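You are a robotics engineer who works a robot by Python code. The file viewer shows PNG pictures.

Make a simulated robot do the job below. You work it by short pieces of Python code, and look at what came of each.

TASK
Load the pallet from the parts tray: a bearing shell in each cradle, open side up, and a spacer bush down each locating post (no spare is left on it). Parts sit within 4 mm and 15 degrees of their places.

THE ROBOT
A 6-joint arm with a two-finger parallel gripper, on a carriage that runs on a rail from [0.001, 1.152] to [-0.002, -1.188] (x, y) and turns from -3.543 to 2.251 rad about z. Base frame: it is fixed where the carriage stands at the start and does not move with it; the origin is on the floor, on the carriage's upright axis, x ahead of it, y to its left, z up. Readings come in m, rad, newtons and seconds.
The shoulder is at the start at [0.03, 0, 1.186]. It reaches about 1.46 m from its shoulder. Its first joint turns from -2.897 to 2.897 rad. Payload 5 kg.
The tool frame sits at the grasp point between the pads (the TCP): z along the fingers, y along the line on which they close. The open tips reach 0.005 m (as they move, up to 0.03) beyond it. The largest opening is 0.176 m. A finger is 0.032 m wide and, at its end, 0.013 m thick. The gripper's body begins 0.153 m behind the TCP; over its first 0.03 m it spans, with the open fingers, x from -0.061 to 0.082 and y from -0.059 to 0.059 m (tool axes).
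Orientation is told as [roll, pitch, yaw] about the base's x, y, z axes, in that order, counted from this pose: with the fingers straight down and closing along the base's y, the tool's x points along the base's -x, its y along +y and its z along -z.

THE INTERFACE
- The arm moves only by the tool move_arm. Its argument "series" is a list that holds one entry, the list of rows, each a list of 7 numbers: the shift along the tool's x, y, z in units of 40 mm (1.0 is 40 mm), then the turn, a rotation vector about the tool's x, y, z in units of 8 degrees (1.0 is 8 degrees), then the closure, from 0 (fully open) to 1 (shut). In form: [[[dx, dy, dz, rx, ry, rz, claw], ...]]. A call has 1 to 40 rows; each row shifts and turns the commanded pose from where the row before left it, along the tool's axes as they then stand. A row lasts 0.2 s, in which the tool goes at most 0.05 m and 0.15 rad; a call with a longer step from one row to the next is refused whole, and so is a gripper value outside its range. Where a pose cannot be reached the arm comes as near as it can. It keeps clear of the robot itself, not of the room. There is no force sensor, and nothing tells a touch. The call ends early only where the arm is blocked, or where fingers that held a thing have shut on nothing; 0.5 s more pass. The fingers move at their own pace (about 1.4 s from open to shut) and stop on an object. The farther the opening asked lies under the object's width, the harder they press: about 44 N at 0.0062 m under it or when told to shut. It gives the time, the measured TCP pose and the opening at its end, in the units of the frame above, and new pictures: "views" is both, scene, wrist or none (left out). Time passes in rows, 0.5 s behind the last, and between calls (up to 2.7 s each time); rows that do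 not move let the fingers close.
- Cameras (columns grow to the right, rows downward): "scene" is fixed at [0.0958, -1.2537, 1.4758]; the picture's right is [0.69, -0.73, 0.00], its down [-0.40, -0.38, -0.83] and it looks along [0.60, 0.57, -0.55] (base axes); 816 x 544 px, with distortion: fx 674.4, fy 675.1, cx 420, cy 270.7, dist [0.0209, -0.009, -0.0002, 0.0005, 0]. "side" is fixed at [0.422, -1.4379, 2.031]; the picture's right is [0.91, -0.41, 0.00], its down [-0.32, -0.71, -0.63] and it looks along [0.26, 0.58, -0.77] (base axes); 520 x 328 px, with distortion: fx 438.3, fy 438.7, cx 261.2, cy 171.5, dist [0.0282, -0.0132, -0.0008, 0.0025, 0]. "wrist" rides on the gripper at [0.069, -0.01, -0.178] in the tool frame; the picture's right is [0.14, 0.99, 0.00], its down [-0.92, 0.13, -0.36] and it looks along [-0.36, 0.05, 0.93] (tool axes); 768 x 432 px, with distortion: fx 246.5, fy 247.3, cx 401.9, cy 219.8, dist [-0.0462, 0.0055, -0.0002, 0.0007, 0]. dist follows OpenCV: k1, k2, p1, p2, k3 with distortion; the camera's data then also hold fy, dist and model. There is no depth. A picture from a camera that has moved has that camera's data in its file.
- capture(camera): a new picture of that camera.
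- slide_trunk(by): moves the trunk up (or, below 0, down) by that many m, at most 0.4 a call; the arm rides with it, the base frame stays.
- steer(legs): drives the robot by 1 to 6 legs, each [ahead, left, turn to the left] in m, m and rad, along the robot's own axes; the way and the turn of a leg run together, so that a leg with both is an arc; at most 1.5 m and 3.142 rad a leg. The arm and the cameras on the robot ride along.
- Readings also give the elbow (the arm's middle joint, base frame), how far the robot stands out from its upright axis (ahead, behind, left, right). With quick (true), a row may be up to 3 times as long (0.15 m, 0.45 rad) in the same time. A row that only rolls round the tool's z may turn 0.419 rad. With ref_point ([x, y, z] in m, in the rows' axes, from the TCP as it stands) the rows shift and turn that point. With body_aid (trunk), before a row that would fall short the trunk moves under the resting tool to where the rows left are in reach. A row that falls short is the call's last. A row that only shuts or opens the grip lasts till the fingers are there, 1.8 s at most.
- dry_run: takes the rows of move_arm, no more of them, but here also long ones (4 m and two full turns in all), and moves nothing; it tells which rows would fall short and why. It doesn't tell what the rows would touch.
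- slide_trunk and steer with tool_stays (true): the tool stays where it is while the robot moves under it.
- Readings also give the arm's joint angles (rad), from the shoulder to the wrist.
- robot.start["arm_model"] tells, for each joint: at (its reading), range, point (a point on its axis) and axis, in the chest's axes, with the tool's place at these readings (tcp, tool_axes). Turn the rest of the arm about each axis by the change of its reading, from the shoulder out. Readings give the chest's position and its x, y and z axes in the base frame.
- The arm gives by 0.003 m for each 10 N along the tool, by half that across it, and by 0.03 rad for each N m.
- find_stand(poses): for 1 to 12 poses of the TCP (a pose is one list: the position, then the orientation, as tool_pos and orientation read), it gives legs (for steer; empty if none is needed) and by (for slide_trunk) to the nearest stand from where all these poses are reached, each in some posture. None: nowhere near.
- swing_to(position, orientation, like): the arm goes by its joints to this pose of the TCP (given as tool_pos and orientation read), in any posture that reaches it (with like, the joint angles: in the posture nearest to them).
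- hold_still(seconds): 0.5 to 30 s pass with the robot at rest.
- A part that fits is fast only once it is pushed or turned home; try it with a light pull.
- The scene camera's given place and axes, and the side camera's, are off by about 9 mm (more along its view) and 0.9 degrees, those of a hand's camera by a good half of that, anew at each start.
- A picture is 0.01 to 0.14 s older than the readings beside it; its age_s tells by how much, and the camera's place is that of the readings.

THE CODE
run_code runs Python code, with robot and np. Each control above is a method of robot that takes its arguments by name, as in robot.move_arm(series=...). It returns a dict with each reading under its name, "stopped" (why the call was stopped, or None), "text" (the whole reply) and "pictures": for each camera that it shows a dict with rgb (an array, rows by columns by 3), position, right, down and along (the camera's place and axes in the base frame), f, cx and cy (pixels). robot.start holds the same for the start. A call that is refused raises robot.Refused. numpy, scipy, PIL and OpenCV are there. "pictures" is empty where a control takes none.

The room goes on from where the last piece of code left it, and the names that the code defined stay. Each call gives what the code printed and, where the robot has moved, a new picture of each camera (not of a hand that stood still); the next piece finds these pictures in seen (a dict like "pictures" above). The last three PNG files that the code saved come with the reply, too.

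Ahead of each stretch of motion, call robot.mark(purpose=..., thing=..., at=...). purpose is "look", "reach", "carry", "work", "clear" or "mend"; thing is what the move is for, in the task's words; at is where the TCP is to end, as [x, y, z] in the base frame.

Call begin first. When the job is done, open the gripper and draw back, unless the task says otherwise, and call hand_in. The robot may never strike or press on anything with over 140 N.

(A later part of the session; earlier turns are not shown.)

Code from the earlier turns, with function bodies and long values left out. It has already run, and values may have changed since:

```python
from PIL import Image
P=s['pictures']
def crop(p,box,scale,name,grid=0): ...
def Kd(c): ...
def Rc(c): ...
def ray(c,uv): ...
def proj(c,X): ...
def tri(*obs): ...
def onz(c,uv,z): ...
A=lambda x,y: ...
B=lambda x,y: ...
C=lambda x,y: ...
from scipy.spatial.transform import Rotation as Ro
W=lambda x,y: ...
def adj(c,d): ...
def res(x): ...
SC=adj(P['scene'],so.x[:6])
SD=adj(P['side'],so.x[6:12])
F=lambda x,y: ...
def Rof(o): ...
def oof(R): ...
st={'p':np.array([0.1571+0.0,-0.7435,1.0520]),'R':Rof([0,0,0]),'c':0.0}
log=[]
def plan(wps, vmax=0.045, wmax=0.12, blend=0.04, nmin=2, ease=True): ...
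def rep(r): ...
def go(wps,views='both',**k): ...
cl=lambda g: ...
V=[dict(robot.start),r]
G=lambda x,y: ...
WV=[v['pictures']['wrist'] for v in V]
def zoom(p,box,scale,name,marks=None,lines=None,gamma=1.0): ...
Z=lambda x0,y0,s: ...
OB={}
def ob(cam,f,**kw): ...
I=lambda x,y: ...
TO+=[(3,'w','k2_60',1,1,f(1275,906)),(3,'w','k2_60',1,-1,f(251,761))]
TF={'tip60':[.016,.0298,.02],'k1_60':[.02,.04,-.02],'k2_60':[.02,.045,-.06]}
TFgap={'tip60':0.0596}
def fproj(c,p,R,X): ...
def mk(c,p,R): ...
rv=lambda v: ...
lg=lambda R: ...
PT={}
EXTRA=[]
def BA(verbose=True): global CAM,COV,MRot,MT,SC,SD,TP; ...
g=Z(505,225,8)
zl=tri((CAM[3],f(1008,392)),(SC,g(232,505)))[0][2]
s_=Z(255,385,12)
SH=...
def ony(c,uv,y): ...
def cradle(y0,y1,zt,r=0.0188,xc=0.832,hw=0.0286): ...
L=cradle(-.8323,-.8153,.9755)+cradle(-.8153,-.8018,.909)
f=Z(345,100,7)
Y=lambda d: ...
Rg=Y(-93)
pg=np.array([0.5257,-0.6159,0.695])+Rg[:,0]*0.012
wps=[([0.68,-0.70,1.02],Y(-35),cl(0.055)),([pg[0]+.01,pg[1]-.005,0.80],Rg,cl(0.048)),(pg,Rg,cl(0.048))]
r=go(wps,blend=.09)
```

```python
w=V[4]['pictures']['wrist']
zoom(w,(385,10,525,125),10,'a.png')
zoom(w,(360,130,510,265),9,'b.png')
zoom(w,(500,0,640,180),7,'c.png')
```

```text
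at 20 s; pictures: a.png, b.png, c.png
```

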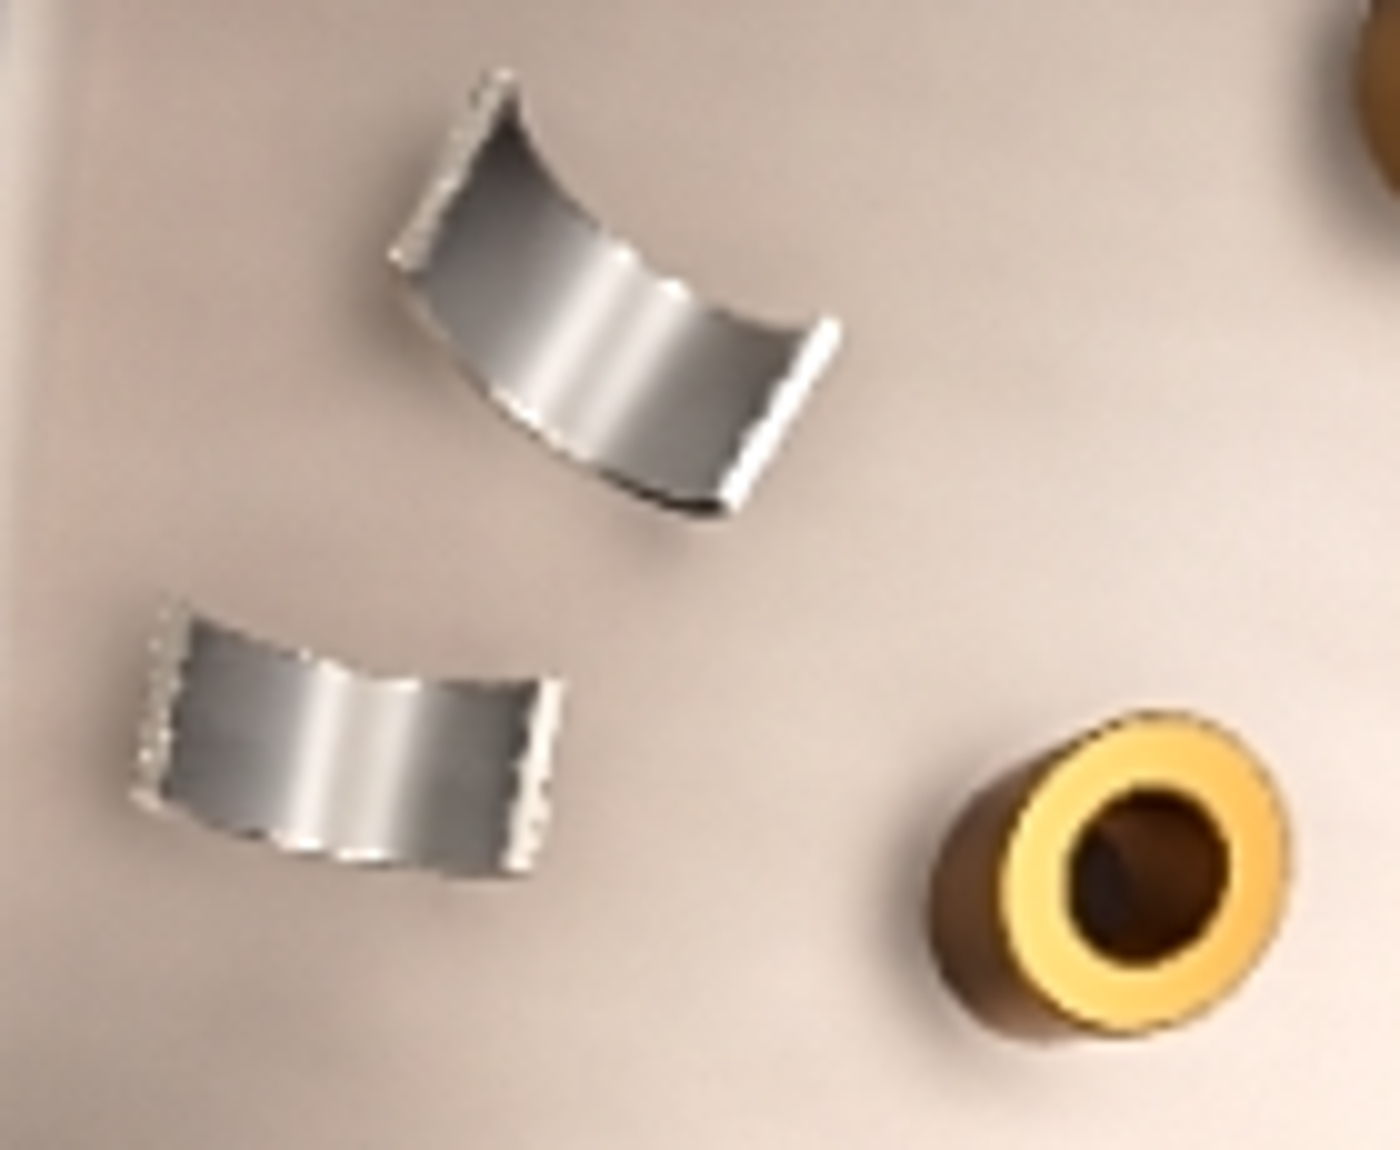

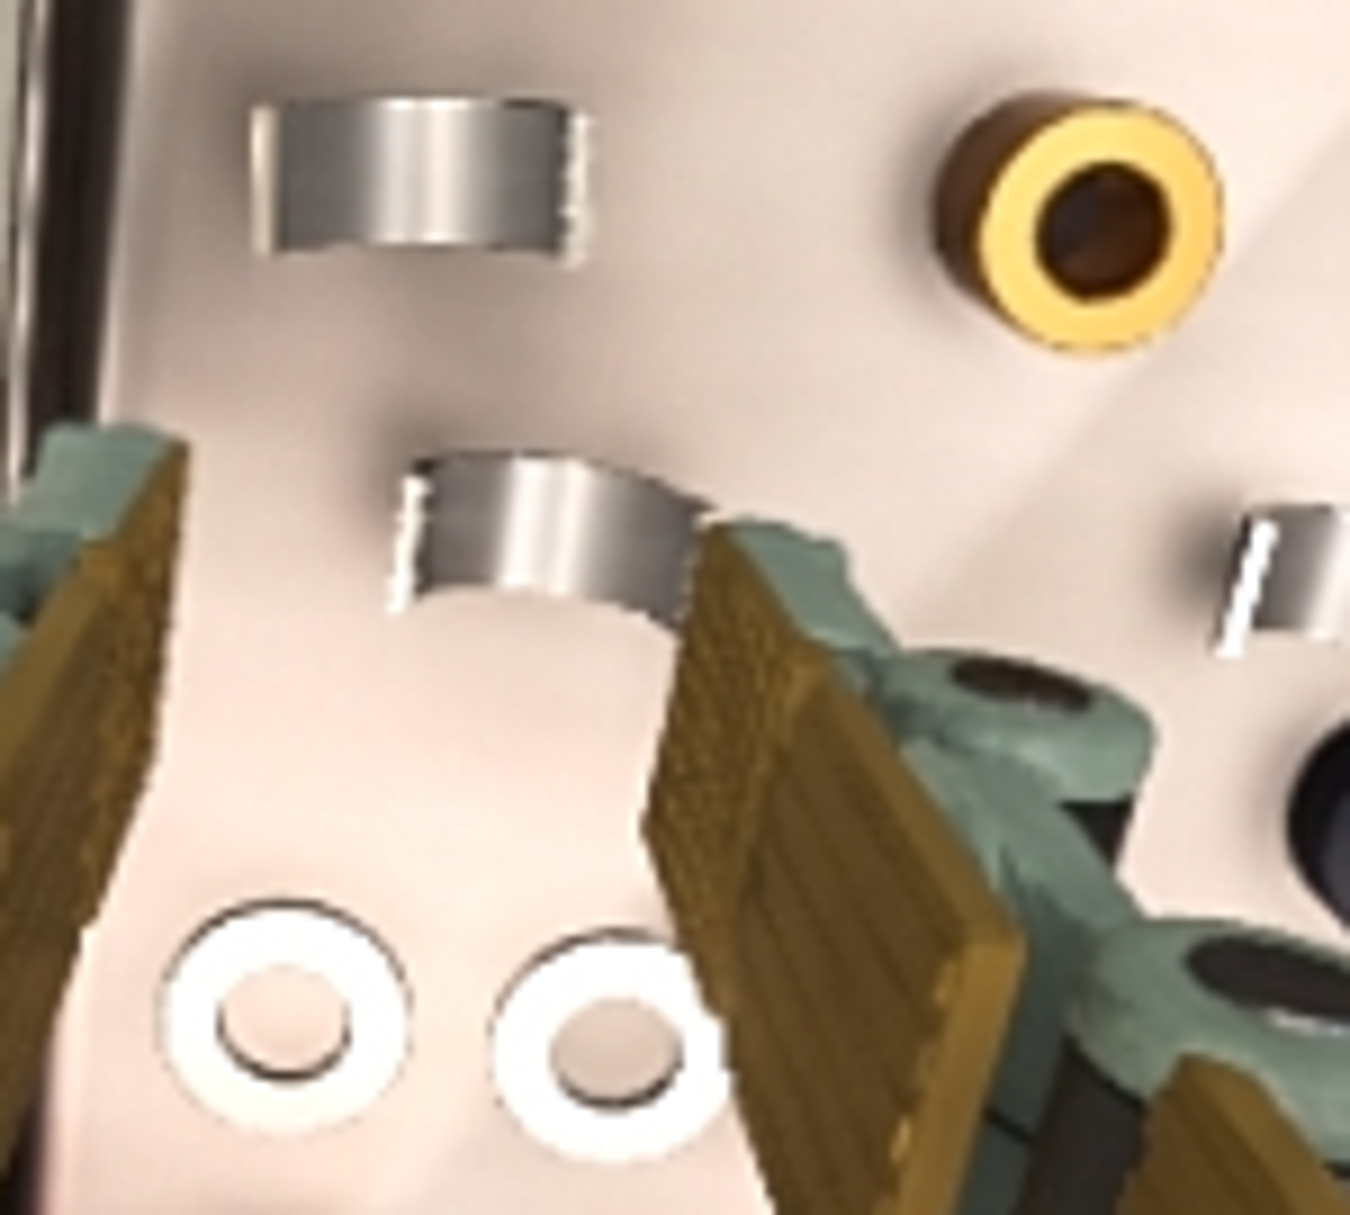

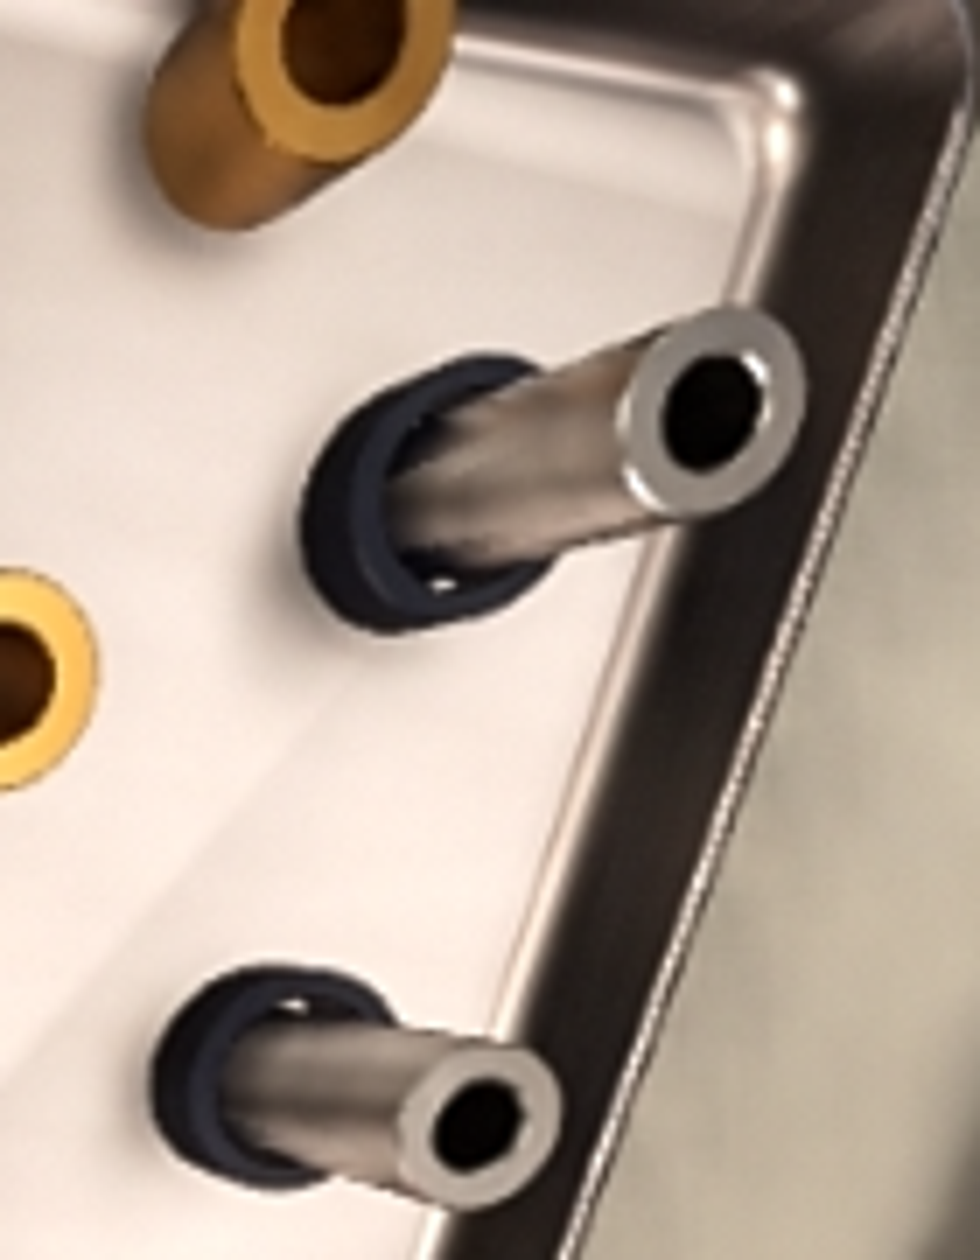

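```python
fa=Z(385,10,10); fb=Z(360,130,9); fc=Z(500,0,7); fd=Z(250,90,4.4); fs=Z(240,330,7)
ob(4,fa,bush2=(1148,877),D0=(450,165),D1=(779,415),C0=(163,705),C1=(534,775))
ob(4,fb,bush3=(1103,230),w3=(285,1021),w2=(616,1052),A0=(406,543),B0=(264,180),B1=(575,188))
ob(4,fc,pin1=(712,411),pin2=(480,1125),bush1=(344,32))
ob(4,fd,pin3=(1278,665))
ob(3,Z(395,0,7),pin2=(853,443))
ob('scene',fs,pin2=(803,355),pin3=(1003,508),bush1=(420,290),w1=(982,879),w2=(830,982),w3=(685,1093))
for k in 'ABCD': ob('scene',s_,**{k+'0':np.mean(SH[k][:2],0),k+'1':np.mean(SH[k][2:],0)})
TF.update(tip48=[.0156,.0238,.024],k1_48=[.017,.042,-.02],k2_48=[.017,.043,-.07]); TFgap['tip48']=0.0476
TO+=[(4,'w','tip48',1,-1,fb(190,445)),(4,'w','tip48',-1,-1,fb(158,760)),(4,'w','tip48',1,1,fb(700,527)),(4,'w','tip48',-1,1,fb(642,828)),
(4,'w','k1_48',1,1,fb(1021,685)),(4,'w','k1_48',1,-1,fd(433,430)),(4,'w','k2_48',1,1,fd(1114,657)),(4,'w','k2_48',1,-1,fd(323,546)),
(4,'scene','k1_48',-1,1,fs(686,526)),(4,'scene','k1_48',-1,-1,fs(372,716)),(4,'scene','k2_48',-1,1,fs(679,356)),(4,'scene','k2_48',-1,-1,fs(344,548)),(4,'scene','tip48',-1,1,fs(634,704))]
EXTRA.append(lambda D:np.array([D['bush1'][2]-D['bush2'][2],D['bush2'][2]-D['bush3'][2],D['bush3'][2]-D['bush4'][2],D['w1'][2]-D['w3'][2],D['pin1'][2]-D['pin3'][2],D['hA'][2]-D['hB'][2]])/.0003)
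BA()
for k in 'BCD':
    a,b=PT[k+'0'],PT[k+'1'];print(k,(a+b)/2,np.linalg.norm(b-a),np.degrees(np.arctan2(*(b-a)[1::-1])))
zs=np.mean([PT[k][2] for k in('A0','B0','B1','C0','C1','D0','D1')]);print(zs)
print([onz(CAM[4],fb(*u),zs) for u in[(415,476),(397,610),(708,516),(680,640),(263,106),(265,255),(251,180),(588,188)]])
```

```text
cost 108.60594291026368 n 246
[[ 0.0049  0.0089 -0.0014 -0.0042 -0.0104  0.0131]
 [ 0.0025  0.0035  0.0029 -0.0126  0.0065  0.0085]
 [-0.0081 -0.0021  0.0005  0.0053 -0.0048 -0.01  ]] mount sd [0.0003 0.0002 0.0027 0.001  0.0012 0.001 ]
big [('scene', 'palletcorner', array([-1.3,  0.1])), ('scene', 'A0', array([ 5.5, -0.2])), (0, 'w1', array([0.1, 0.9]))]
[[ 0.0002  0.0003 -0.0002 -0.002  -0.0012 -0.0003]
 [-0.0002 -0.     -0.0001  0.0003 -0.0005 -0.001 ]
 [-0.0002  0.0001 -0.0003 -0.0014  0.0002 -0.0004]
 [-0.      0.      0.0004  0.0008 -0.0003  0.0007]
 [-0.0005  0.0008 -0.0001 -0.0005 -0.0002  0.0004]]
{'tip60': array([0.0156, 0.0301, 0.0238]), 'k1_60': array([ 0.017 ,  0.0478, -0.021 ]), 'k2_60': array([ 0.0168,  0.0491, -0.071 ]), 'tip48': array([0.0153, 0.0238, 0.0235]), 'k1_48': array([ 0.017 ,  0.0418, -0.0211]), 'k2_48': array([ 0.017 ,  0.0429, -0.0713])}
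bush1 [ 0.6233 -0.4402  0.633 ] [0.6 0.6 2.9]
bush2 [ 0.5985 -0.5123  0.633 ] [0.5 0.5 2.9]
bush3 [ 0.5937 -0.5631  0.633 ] [0.5 0.5 2.9]
bush4 [ 0.5791 -0.6309  0.6331] [0.5 0.6 2.9]
w1 [ 0.604  -0.6764  0.6122] [0.6 0.6 2.9]
w2 [ 0.5593 -0.6739  0.6124] [0.5 0.5 2.9]
w3 [ 0.5156 -0.6741  0.6123] [0.5 0.5 2.9]
pin1 [ 0.6578 -0.4814  0.6649] [0.5 0.6 2.9]
pin3 [ 0.6549 -0.6313  0.6649] [0.5 0.5 2.8]
post1top [ 0.8184 -0.5921  0.9324] [0.5 0.5 2.8]
post1bot [ 0.8167 -0.5937  0.8081] [0.6 0.7 2.9]
post2top [ 0.8035 -0.6707  0.9249] [0.5 0.5 2.8]
post2bot [ 0.8018 -0.672   0.8071] [0.6 0.6 2.9]
post3top [ 0.8644 -0.6717  0.9259] [0.6 0.5 2.8]
green [ 0.8119 -0.8479  0.9852] [0.5 0.5 2.8]
blk [ 0.8327 -0.7059  0.8962] [0.5 0.5 2.8]
palletcorner [ 0.7709 -0.8649  0.8058] [0.6 0.8 2.8]
tall1 [ 1.1868 -0.7477  0.9516] [1.6 0.9 3. ]
tall2 [ 1.0072 -0.5568  0.9535] [2.  1.7 3.2]
tall3 [ 0.9406 -0.4576  0.9832] [1.  1.4 3. ]
tall4 [ 1.1179 -0.5944  0.9334] [1.8 1.3 3.2]
y1 [ 0.713  -0.3439  0.606 ] [0.8 1.2 3.2]
y2 [ 0.4654 -0.3481  0.6138] [0.8 4.  7.6]
hA [ 0.808  -0.8238  0.9764] [0.5 0.5 2.8]
hB [ 0.8557 -0.824   0.9765] [0.5 0.5 2.8]
bolt [ 0.8113 -0.796   0.8335] [0.6 0.6 2.8]
dimple [ 0.9095 -0.7193  0.8053] [0.8 0.7 2.9]
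bolt2 [ 0.8484 -0.8479  0.8324] [1.6 1.1 3.2]
D0 [ 0.5308 -0.4638  0.6259] [0.6 0.7 3.1]
D1 [ 0.5612 -0.4793  0.6269] [0.6 0.7 3.1]
C0 [ 0.5109 -0.5068  0.6266] [0.5 0.6 3. ]
C1 [ 0.5445 -0.5091  0.626 ] [0.6 0.6 3. ]
A0 [ 0.5244 -0.6098  0.6094] [0.7 0.6 2.9]
B0 [ 0.5053 -0.5675  0.6271] [0.5 0.5 2.9]
B1 [ 0.5385 -0.5651  0.6269] [0.5 0.5 2.9]
pin2 [ 0.6565 -0.5566  0.6648] [0.6 0.5 2.9]
B [ 0.5219 -0.5663  0.627 ] 0.033363845818500514 4.088660596402165
C [ 0.5277 -0.508   0.6263] 0.03373244920115126 -3.9118740434170642
D [ 0.546  -0.4715  0.6264] 0.03413889383160017 -27.056516230471626
0.6241206935383351
[array([ 0.5247, -0.5984,  0.6241]), array([ 0.5242, -0.6142,  0.6241]), array([ 0.5584, -0.5997,  0.6241]), array([ 0.5573, -0.6145,  0.6241]), array([ 0.5044, -0.5601,  0.6241]), array([ 0.5058, -0.5757,  0.6241]), array([ 0.5037, -0.5679,  0.6241]), array([ 0.5401, -0.5651,  0.6241])]
at 20 s; pictures: none, as the robot has not moved
```

```python
s2=robot.capture(camera='scene')['pictures']['scene']; w2=robot.capture(camera='wrist')['pictures']['wrist']
ims=[zoom(p,(295,425,365,480),9,None) for p in (V[3]['pictures']['scene'],V[4]['pictures']['scene'],s2)]
im=Image.new('RGB',(630*2,495*2)); [im.paste(i,(630*(k%2),495*(k//2))) for k,i in enumerate(ims)]; im.save('a.png')
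zoom(w2,(390,165,455,215),18,'b.png')
zoom(s2,(300,435,345,470),24,'c.png')
```

```text
at 20 s; pictures: a.png, b.png, c.png
```

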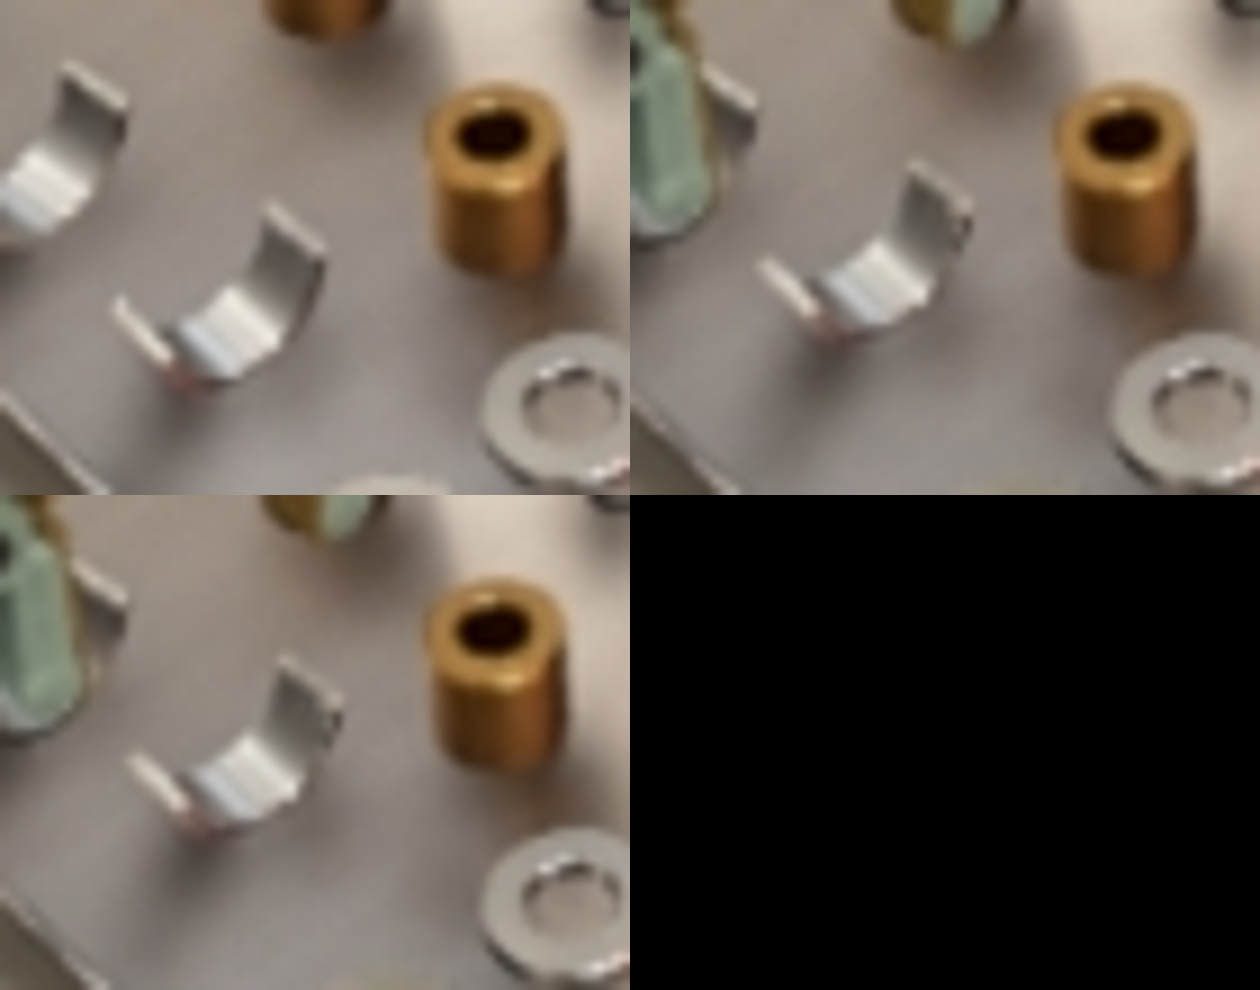

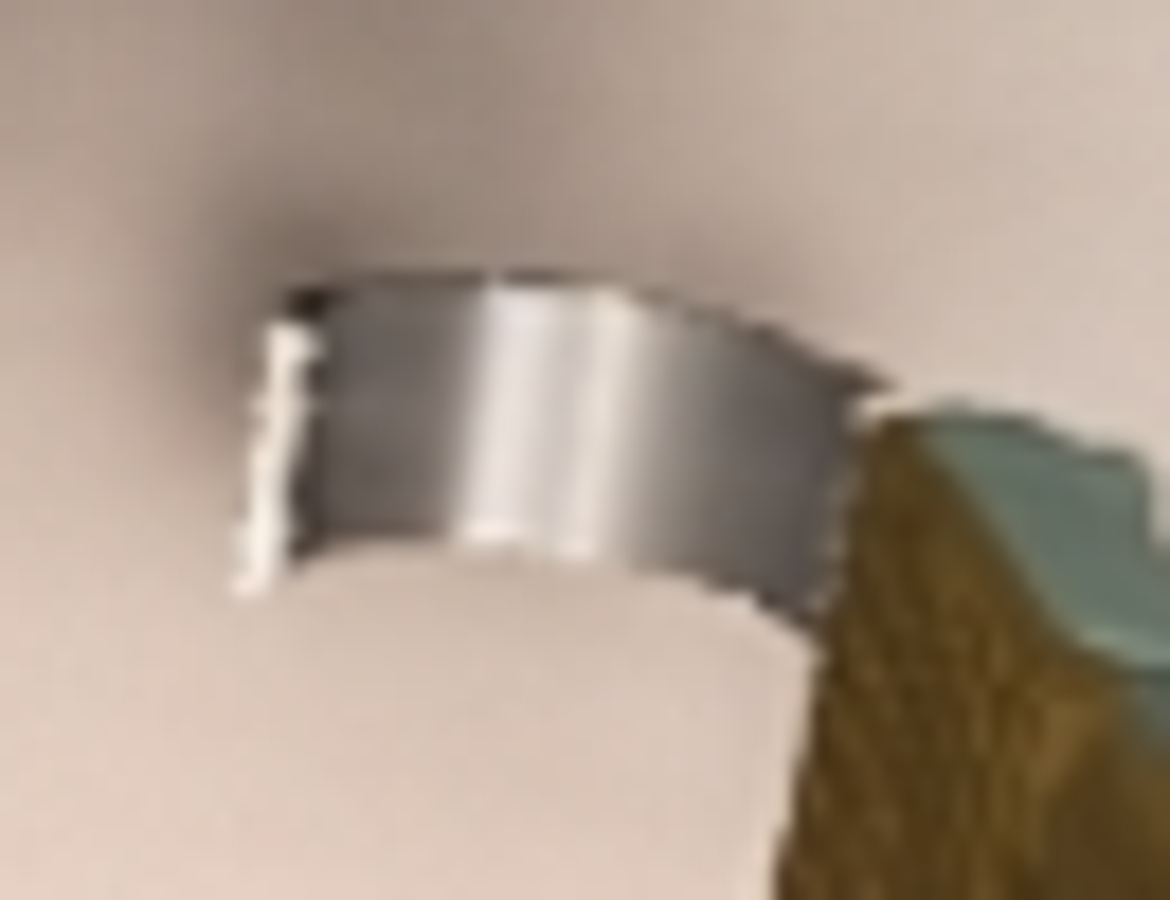

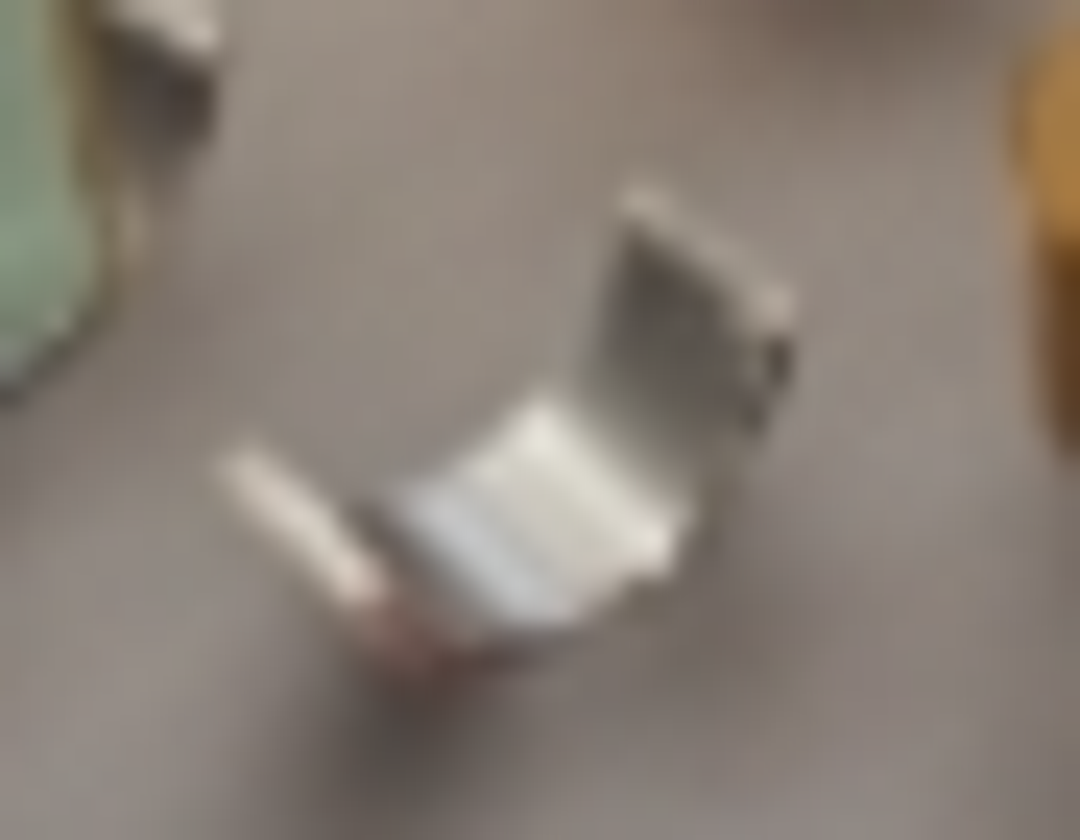

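```python
f=Z(300,435,24); g=Z(390,165,18)
ob('scene',f,A0=(302,528),A1=(708,253)); ob(4,g,A0=(275,460),A1=(858,530)); PT.pop('A0')
BA(False)
print(PT['A0'],PT['A1'],TF['tip48'],TP[4][0],oof(TP[4][1]))
zs=np.mean([PT[k][2] for k in('A0','A1','B0','B1','C0','C1','D0','D1')]);print(zs)
X=np.array([onz(CAM[4],g(*u),zs) for u in[(293,320),(257,598),(882,392),(835,668)]]);print(X,X.mean(0))
print(np.degrees(np.arctan2(*(X[2]-X[0])[1::-1])),np.degrees(np.arctan2(*(X[0]-X[1])[1::-1]))-90,np.degrees(np.arctan2(*(PT['A1']-PT['A0'])[1::-1])))
```

```text
cost 102.49455395996009 n 247
[[ 0.005   0.0089 -0.0014 -0.0043 -0.0106  0.0131]
 [ 0.0025  0.0036  0.0029 -0.0127  0.0064  0.0086]
 [-0.0081 -0.002   0.0005  0.0054 -0.0048 -0.0099]] mount sd [0.0003 0.0002 0.0027 0.001  0.0012 0.001 ]
big [('scene', 'palletcorner', array([-1.3,  0.1])), ('scene', 'A0', array([ 2.4, -0.2])), ('scene', 'A1', array([ 2.2, -0.3])), (0, 'w1', array([0.1, 0.9]))]
[ 0.5243 -0.6076  0.619 ] [ 0.5587 -0.6082  0.6194] [0.0153 0.0239 0.0235] [ 0.5258 -0.604   0.6938] [-0.0019  0.0026 -1.6218]
0.6247468310481894
[[ 0.5248 -0.5981  0.6247]
 [ 0.5244 -0.6145  0.6247]
 [ 0.5585 -0.5989  0.6247]
 [ 0.5582 -0.6153  0.6247]] [ 0.5415 -0.6067  0.6247]
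-1.3179110781564733 -1.3868031041300242 -1.1062022082876108
at 20 s; pictures: none, as the robot has not moved
```

```python
print(s2['age_s'],w2['age_s'])
r=robot.hold_still(seconds=0.5); rep(r)
s3=robot.capture(camera='scene')['pictures']['scene']; w3=robot.capture(camera='wrist')['pictures']['wrist']
print(s3['age_s'],w3['age_s'])
r5=dict(r); r5['pictures']={'scene':s3,'wrist':w3}
zoom(w3,(360,130,510,265),9,'b.png')
zoom(s3,(300,425,365,470),20,'c.png')
```

```text
0.086 0.048
t 20.8 pos [0.5265, -0.6048, 0.6941] ori [0.0, 0.003, -1.622] gap 0.0476 stopped None | cmd [ 0.5263 -0.6039  0.695 ] [ 0.      0.     -1.6232]
0.064 0.026
at 21 s; pictures: scene, wrist, side, b.png, c.png
```

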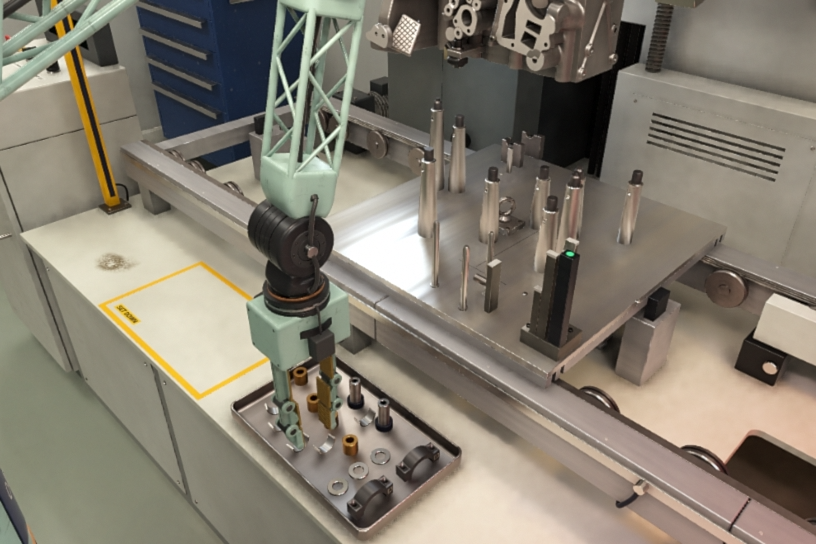

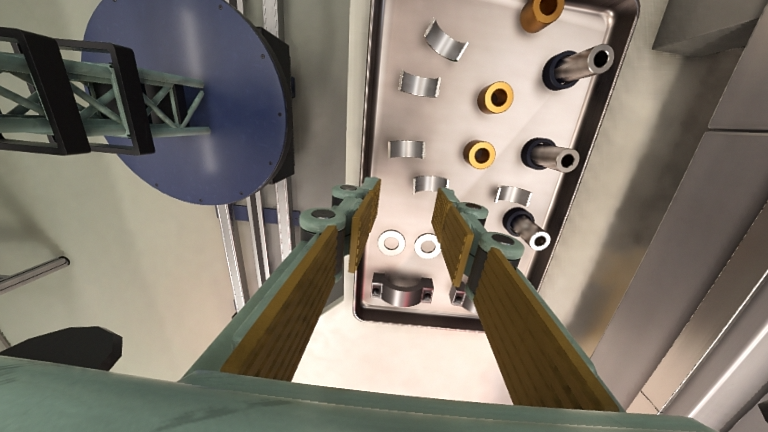

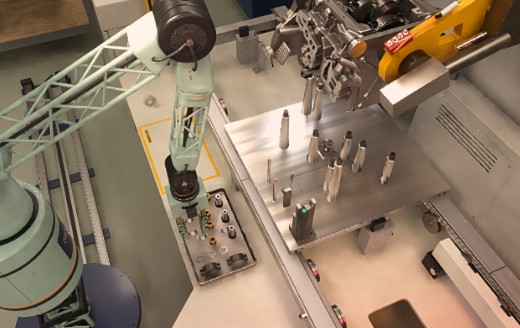

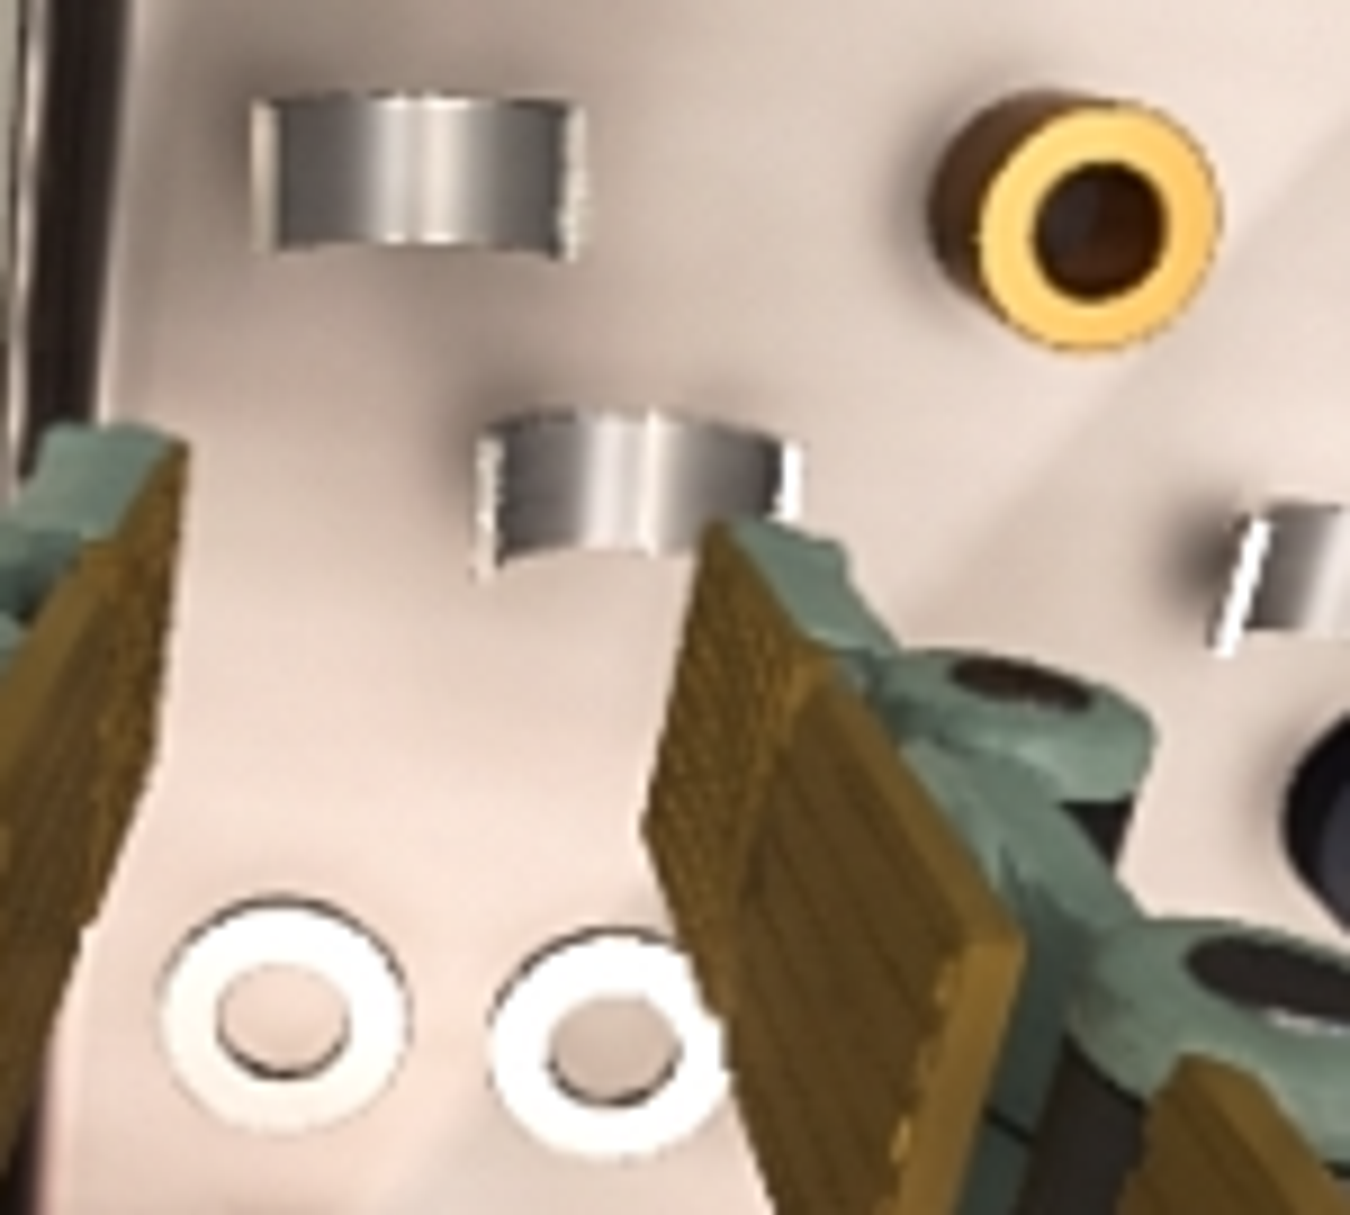

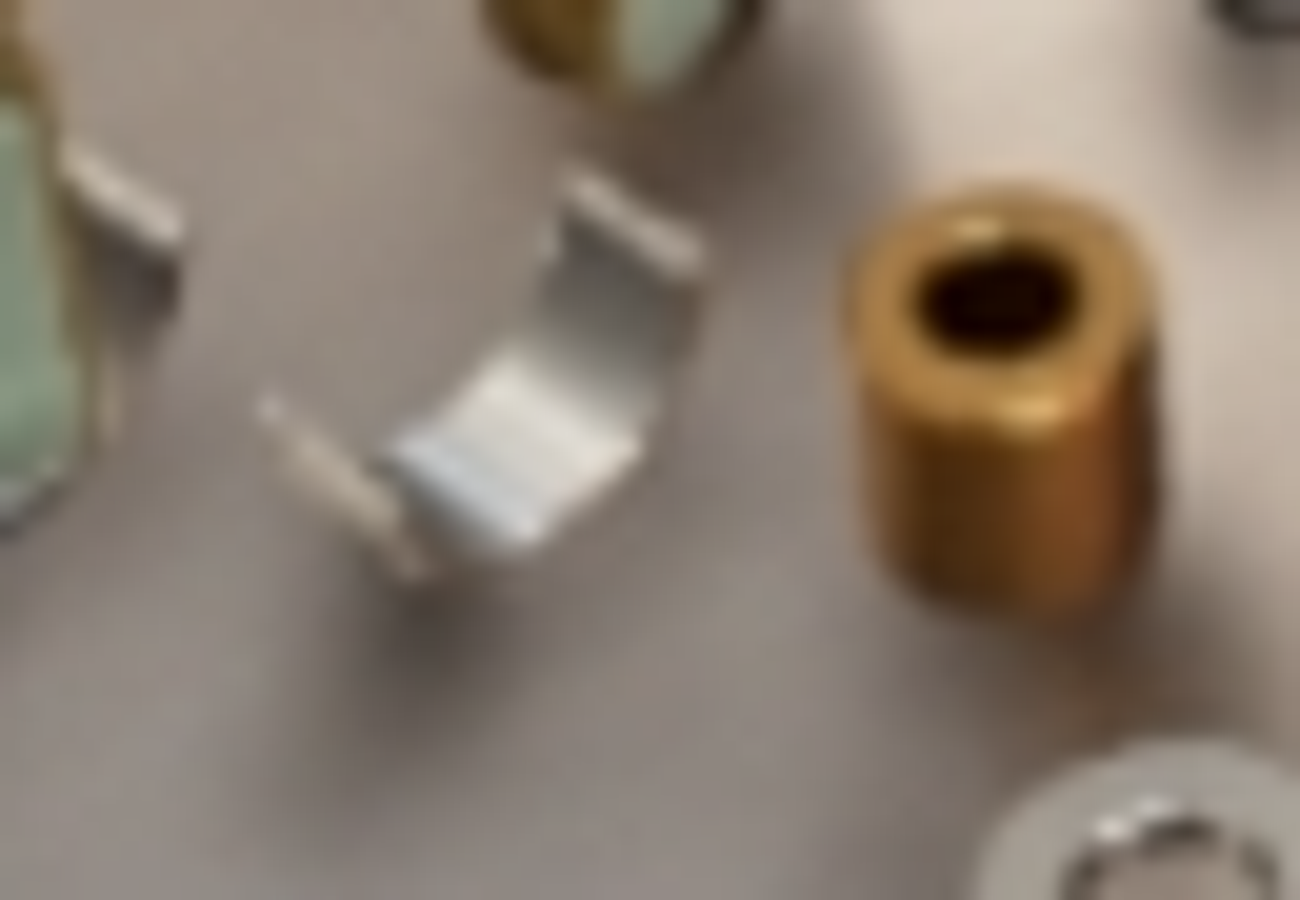

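```python
for k in('A0','A1'): OB.pop(k); PT.pop(k)
BA(False)
f=Z(300,425,20)
d=np.array([0.35,0.1])
a0=tri((SC,f(333,465)),(CAM[4],fb(487,506)+d)); a1=tri((SC,f(568,180)),(CAM[4],fb(795,443)+d)); print(a0,a1)
zs=np.mean([PT[k][2] for k in('B0','B1','C0','C1','D0','D1')]);print(zs)
X=np.array([onz(CAM[4],fb(*u)+d,zs) for u in[(491,436),(484,578),(795,443),(776,585)]]);print(X,X.mean(0))
print(np.degrees(np.arctan2(*(X[2]-X[0])[1::-1])),np.degrees(np.arctan2(*(X[0]-X[1])[1::-1]))-90)
for k in ('B0','B1','C0','C1','D0','D1','bush2','bush3','bush4'): print(k,PT[k])
print([onz(CAM[4],fb(*u),0.632) for u in[(42,30),(28,300),(25,30),(12,300)]])
print([onz(CAM[4],fa(*u),zs) for u in[(505,68),(398,262),(830,316),(728,512)]])
```

```text
cost 74.0521449864589 n 245
[[ 0.0049  0.0089 -0.0013 -0.0041 -0.0102  0.0129]
 [ 0.0025  0.0033  0.0029 -0.0125  0.0066  0.0084]
 [-0.0082 -0.0021  0.0005  0.0051 -0.0047 -0.0101]] mount sd [0.0003 0.0002 0.0027 0.001  0.0012 0.001 ]
big [('scene', 'palletcorner', array([-1.3,  0.1])), (0, 'w1', array([0.1, 0.9]))]
(array([ 0.5335, -0.6006,  0.6262]), [array([-0.,  0.]), array([0.1, 0. ])]) (array([ 0.5668, -0.5901,  0.6259]), [array([ 0., -0.]), array([-0.1, -0. ])])
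0.6266474111192627
[[ 0.533  -0.5926  0.6266]
 [ 0.534  -0.6088  0.6266]
 [ 0.5667 -0.5899  0.6266]
 [ 0.5673 -0.6063  0.6266]] [ 0.5503 -0.5994  0.6266]
4.464641053327442 3.84220553966432
B0 [ 0.5053 -0.5674  0.6271]
B1 [ 0.5385 -0.565   0.6269]
C0 [ 0.5109 -0.5068  0.6267]
C1 [ 0.5445 -0.5091  0.6261]
D0 [ 0.5308 -0.4638  0.626 ]
D1 [ 0.5612 -0.4793  0.627 ]
bush2 [ 0.5985 -0.5123  0.6331]
bush3 [ 0.5937 -0.563   0.6331]
bush4 [ 0.579  -0.6308  0.6331]
[array([ 0.4816, -0.5542,  0.632 ]), array([ 0.4814, -0.5817,  0.632 ]), array([ 0.4799, -0.5544,  0.632 ]), array([ 0.4797, -0.5819,  0.632 ])]
[array([ 0.5344, -0.4567,  0.6266]), array([ 0.5273, -0.4714,  0.6266]), array([ 0.5643, -0.4715,  0.6266]), array([ 0.5581, -0.4869,  0.6266])]
at 21 s; pictures: none, as the robot has not moved
```

```python
Rg=Y(-116.3); cD=np.array([0.546,-0.4716,0.6266]); pg=cD+Rg[:,0]*0.0125+[0,0,0.0235-0.005]
robot.mark(purpose='reach',thing='bearing shell',at=[float(v) for v in pg])
r=go([(pg+[0,0,0.04],Rg,cl(0.048)),(pg+[0,0,0.016],Rg,cl(0.048))],vmax=0.035); V.append(r)
def wc(r):
    p=np.array(r['tool_pos']);R=Rof(r['orientation']); return mk(r['pictures']['wrist'],p+R@MT,R@MRot)
def shell_lines(c,yaw,ro=0.018,ri=0.0157,w=0.016,R=None):
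    if R is None: R=Ro.from_euler('z',yaw,degrees=True).as_matrix()
    a=np.linspace(np.pi,2*np.pi,20);L=[]
    for y in(-w/2,w/2):
        L.append([[ro*np.cos(t),y,ro*np.sin(t)] for t in a]+[[ri*np.cos(t),y,ri*np.sin(t)] for t in a[::-1]]+[[-ro,y,0]])
    for x in(-ro,-ri,ri,ro): L.append([[x,-w/2,0],[x,w/2,0]])
    return [np.array(l)@R.T+c for l in L]
c=wc(r)
zoom(c,(350,160,470,270),11,'a.png',lines=[proj(c,l) for l in shell_lines(cD,-26.3)])
zoom(c,(420,40,640,260),5,'b.png',marks=[proj(c,PT[k]) for k in('bush1','bush2','pin1','pin2')])
```

```text
t 22.6 pos [0.553, -0.46, 0.6605] ori [-0.001, -0.001, -2.031] gap 0.0476 stopped None | cmd [ 0.5515 -0.4604  0.6611] [ 0.      0.     -2.0298]
at 23 s; pictures: scene, wrist, side, a.png, b.png
```

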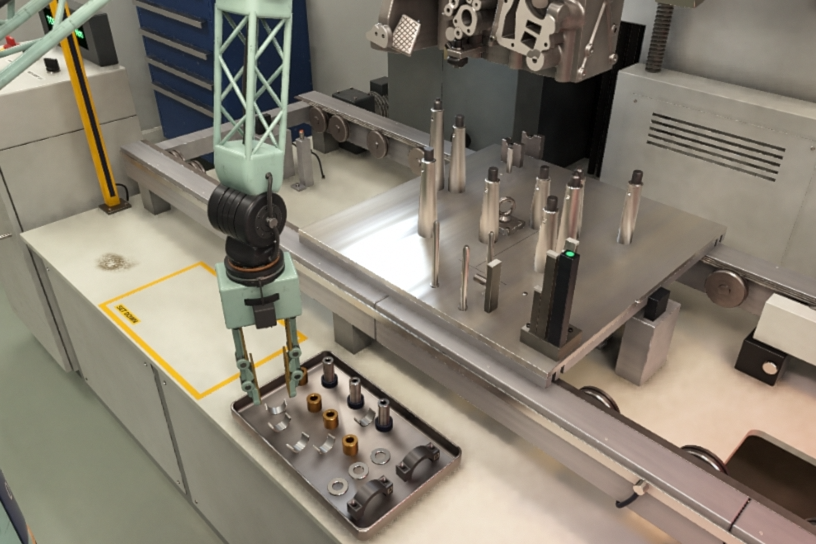

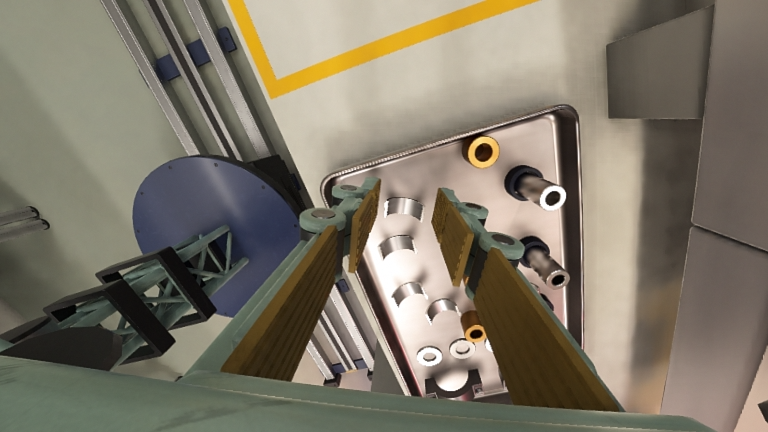

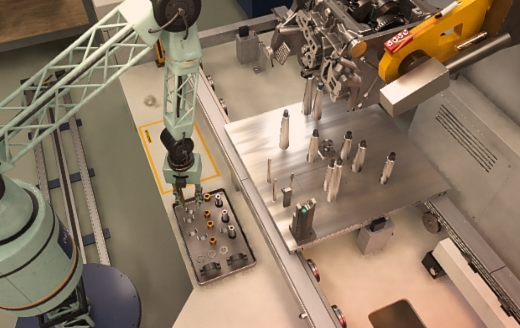

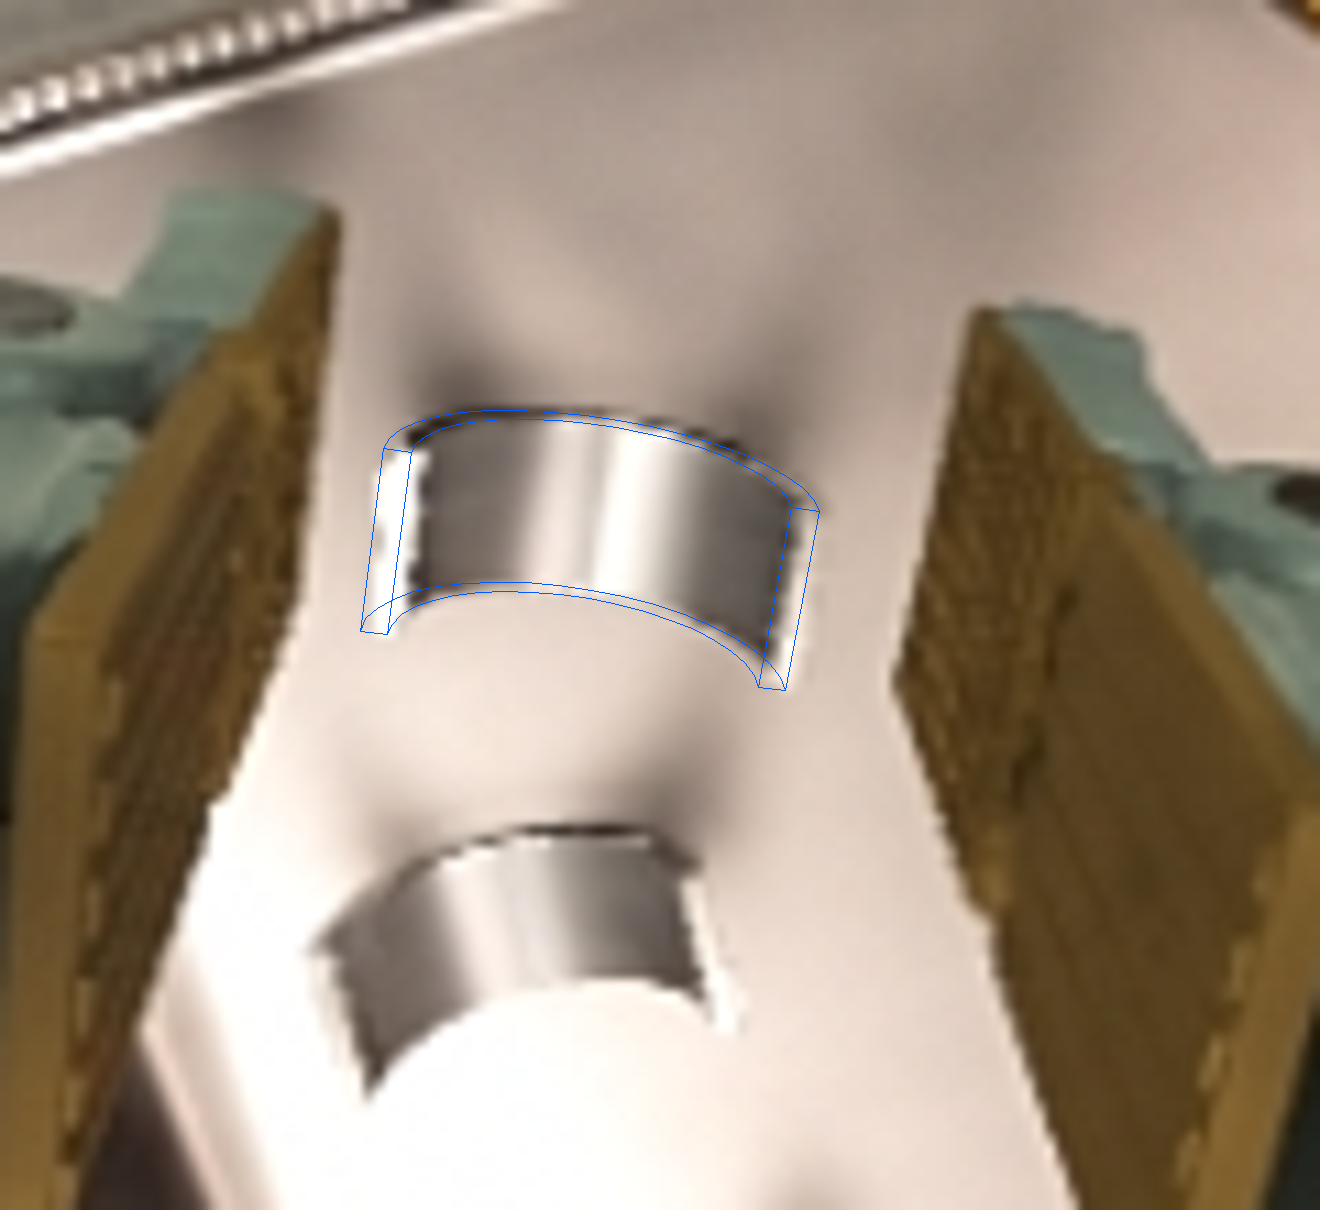

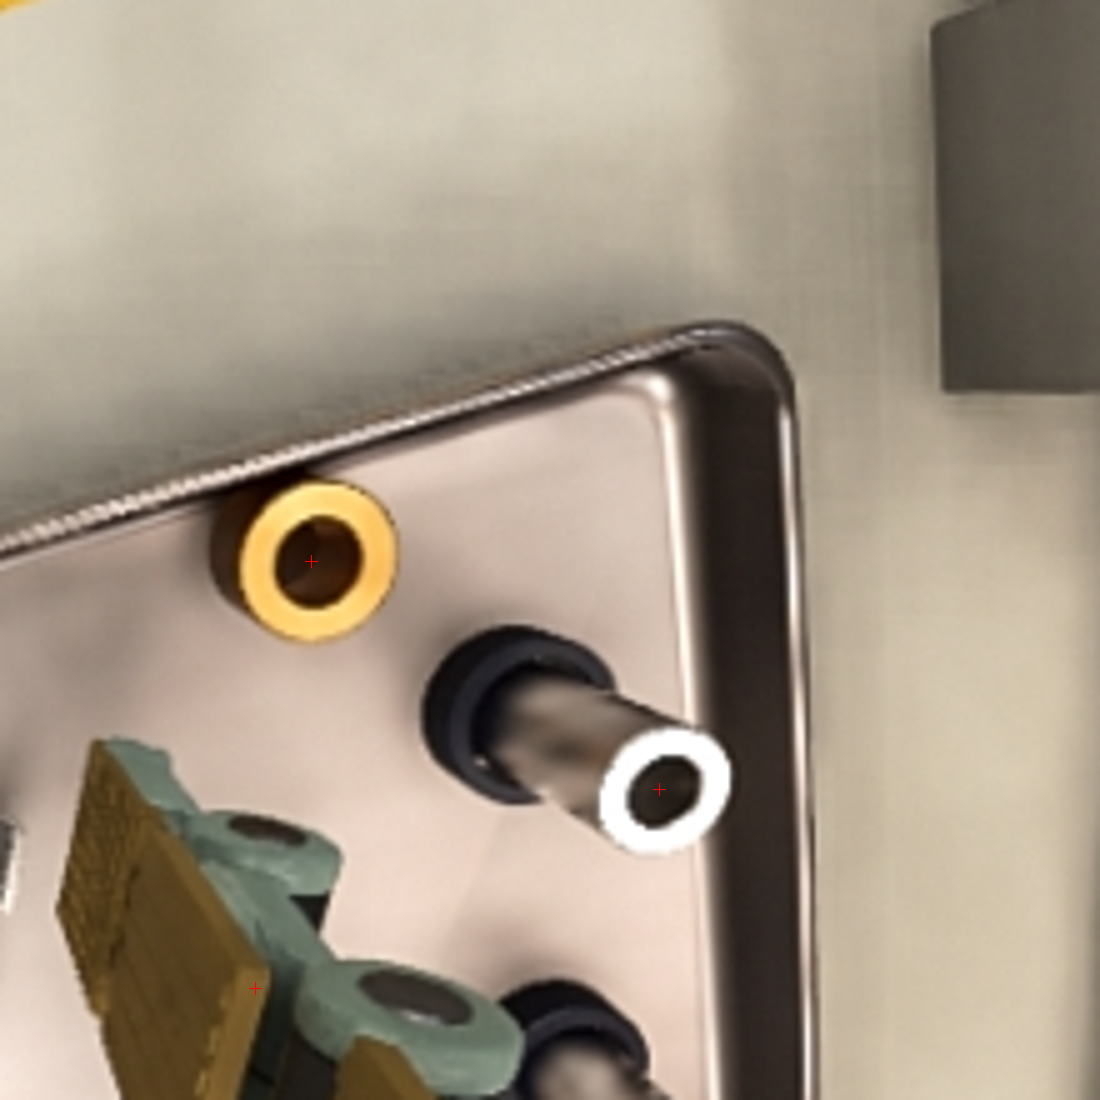

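```python
def run(parts,views='both'):
    # parts: list of ('path',wps,kw) or ('grip',gap) or ('wait',n)
    rows=[]; save=dict(st)
    for p in parts:
        if p[0]=='path':
            rr,(pp,R,c)=plan(p[1],**(p[2] if len(p)>2 else {})); rows+=rr; st.update(p=pp,R=R,c=c)
        elif p[0]=='grip': st['c']=cl(p[1]); rows.append([0,0,0,0,0,0,st['c']])
        else: rows+=[[0,0,0,0,0,0,st['c']]]*p[1]
    try: r=robot.move_arm(series=[rows],views=views)
    except Exception: st.update(save); raise
    log.append(r); rep(r)
    if r['stopped']: print(r['text'])
    return r
r=run([('path',[(pg+[-0.0004,0,0.0005],Rg,cl(0.048))],dict(vmax=0.012)),('wait',1),('grip',0.0315),('wait',1)])
c=wc(r)
zoom(c,(350,160,470,270),11,'a.png',lines=[proj(c,l) for l in shell_lines(cD,-26.3)])
zoom(r['pictures']['scene'],(235,360,325,440),14,'b.png')
```

```text
t 24.3 pos [0.5512, -0.4604, 0.6439] ori [-0.001, 0.001, -2.029] gap 0.0368 stopped None | cmd [ 0.5511 -0.4604  0.6456] [ 0.      0.     -2.0298]
at 24 s; pictures: scene, wrist, side, a.png, b.png
```

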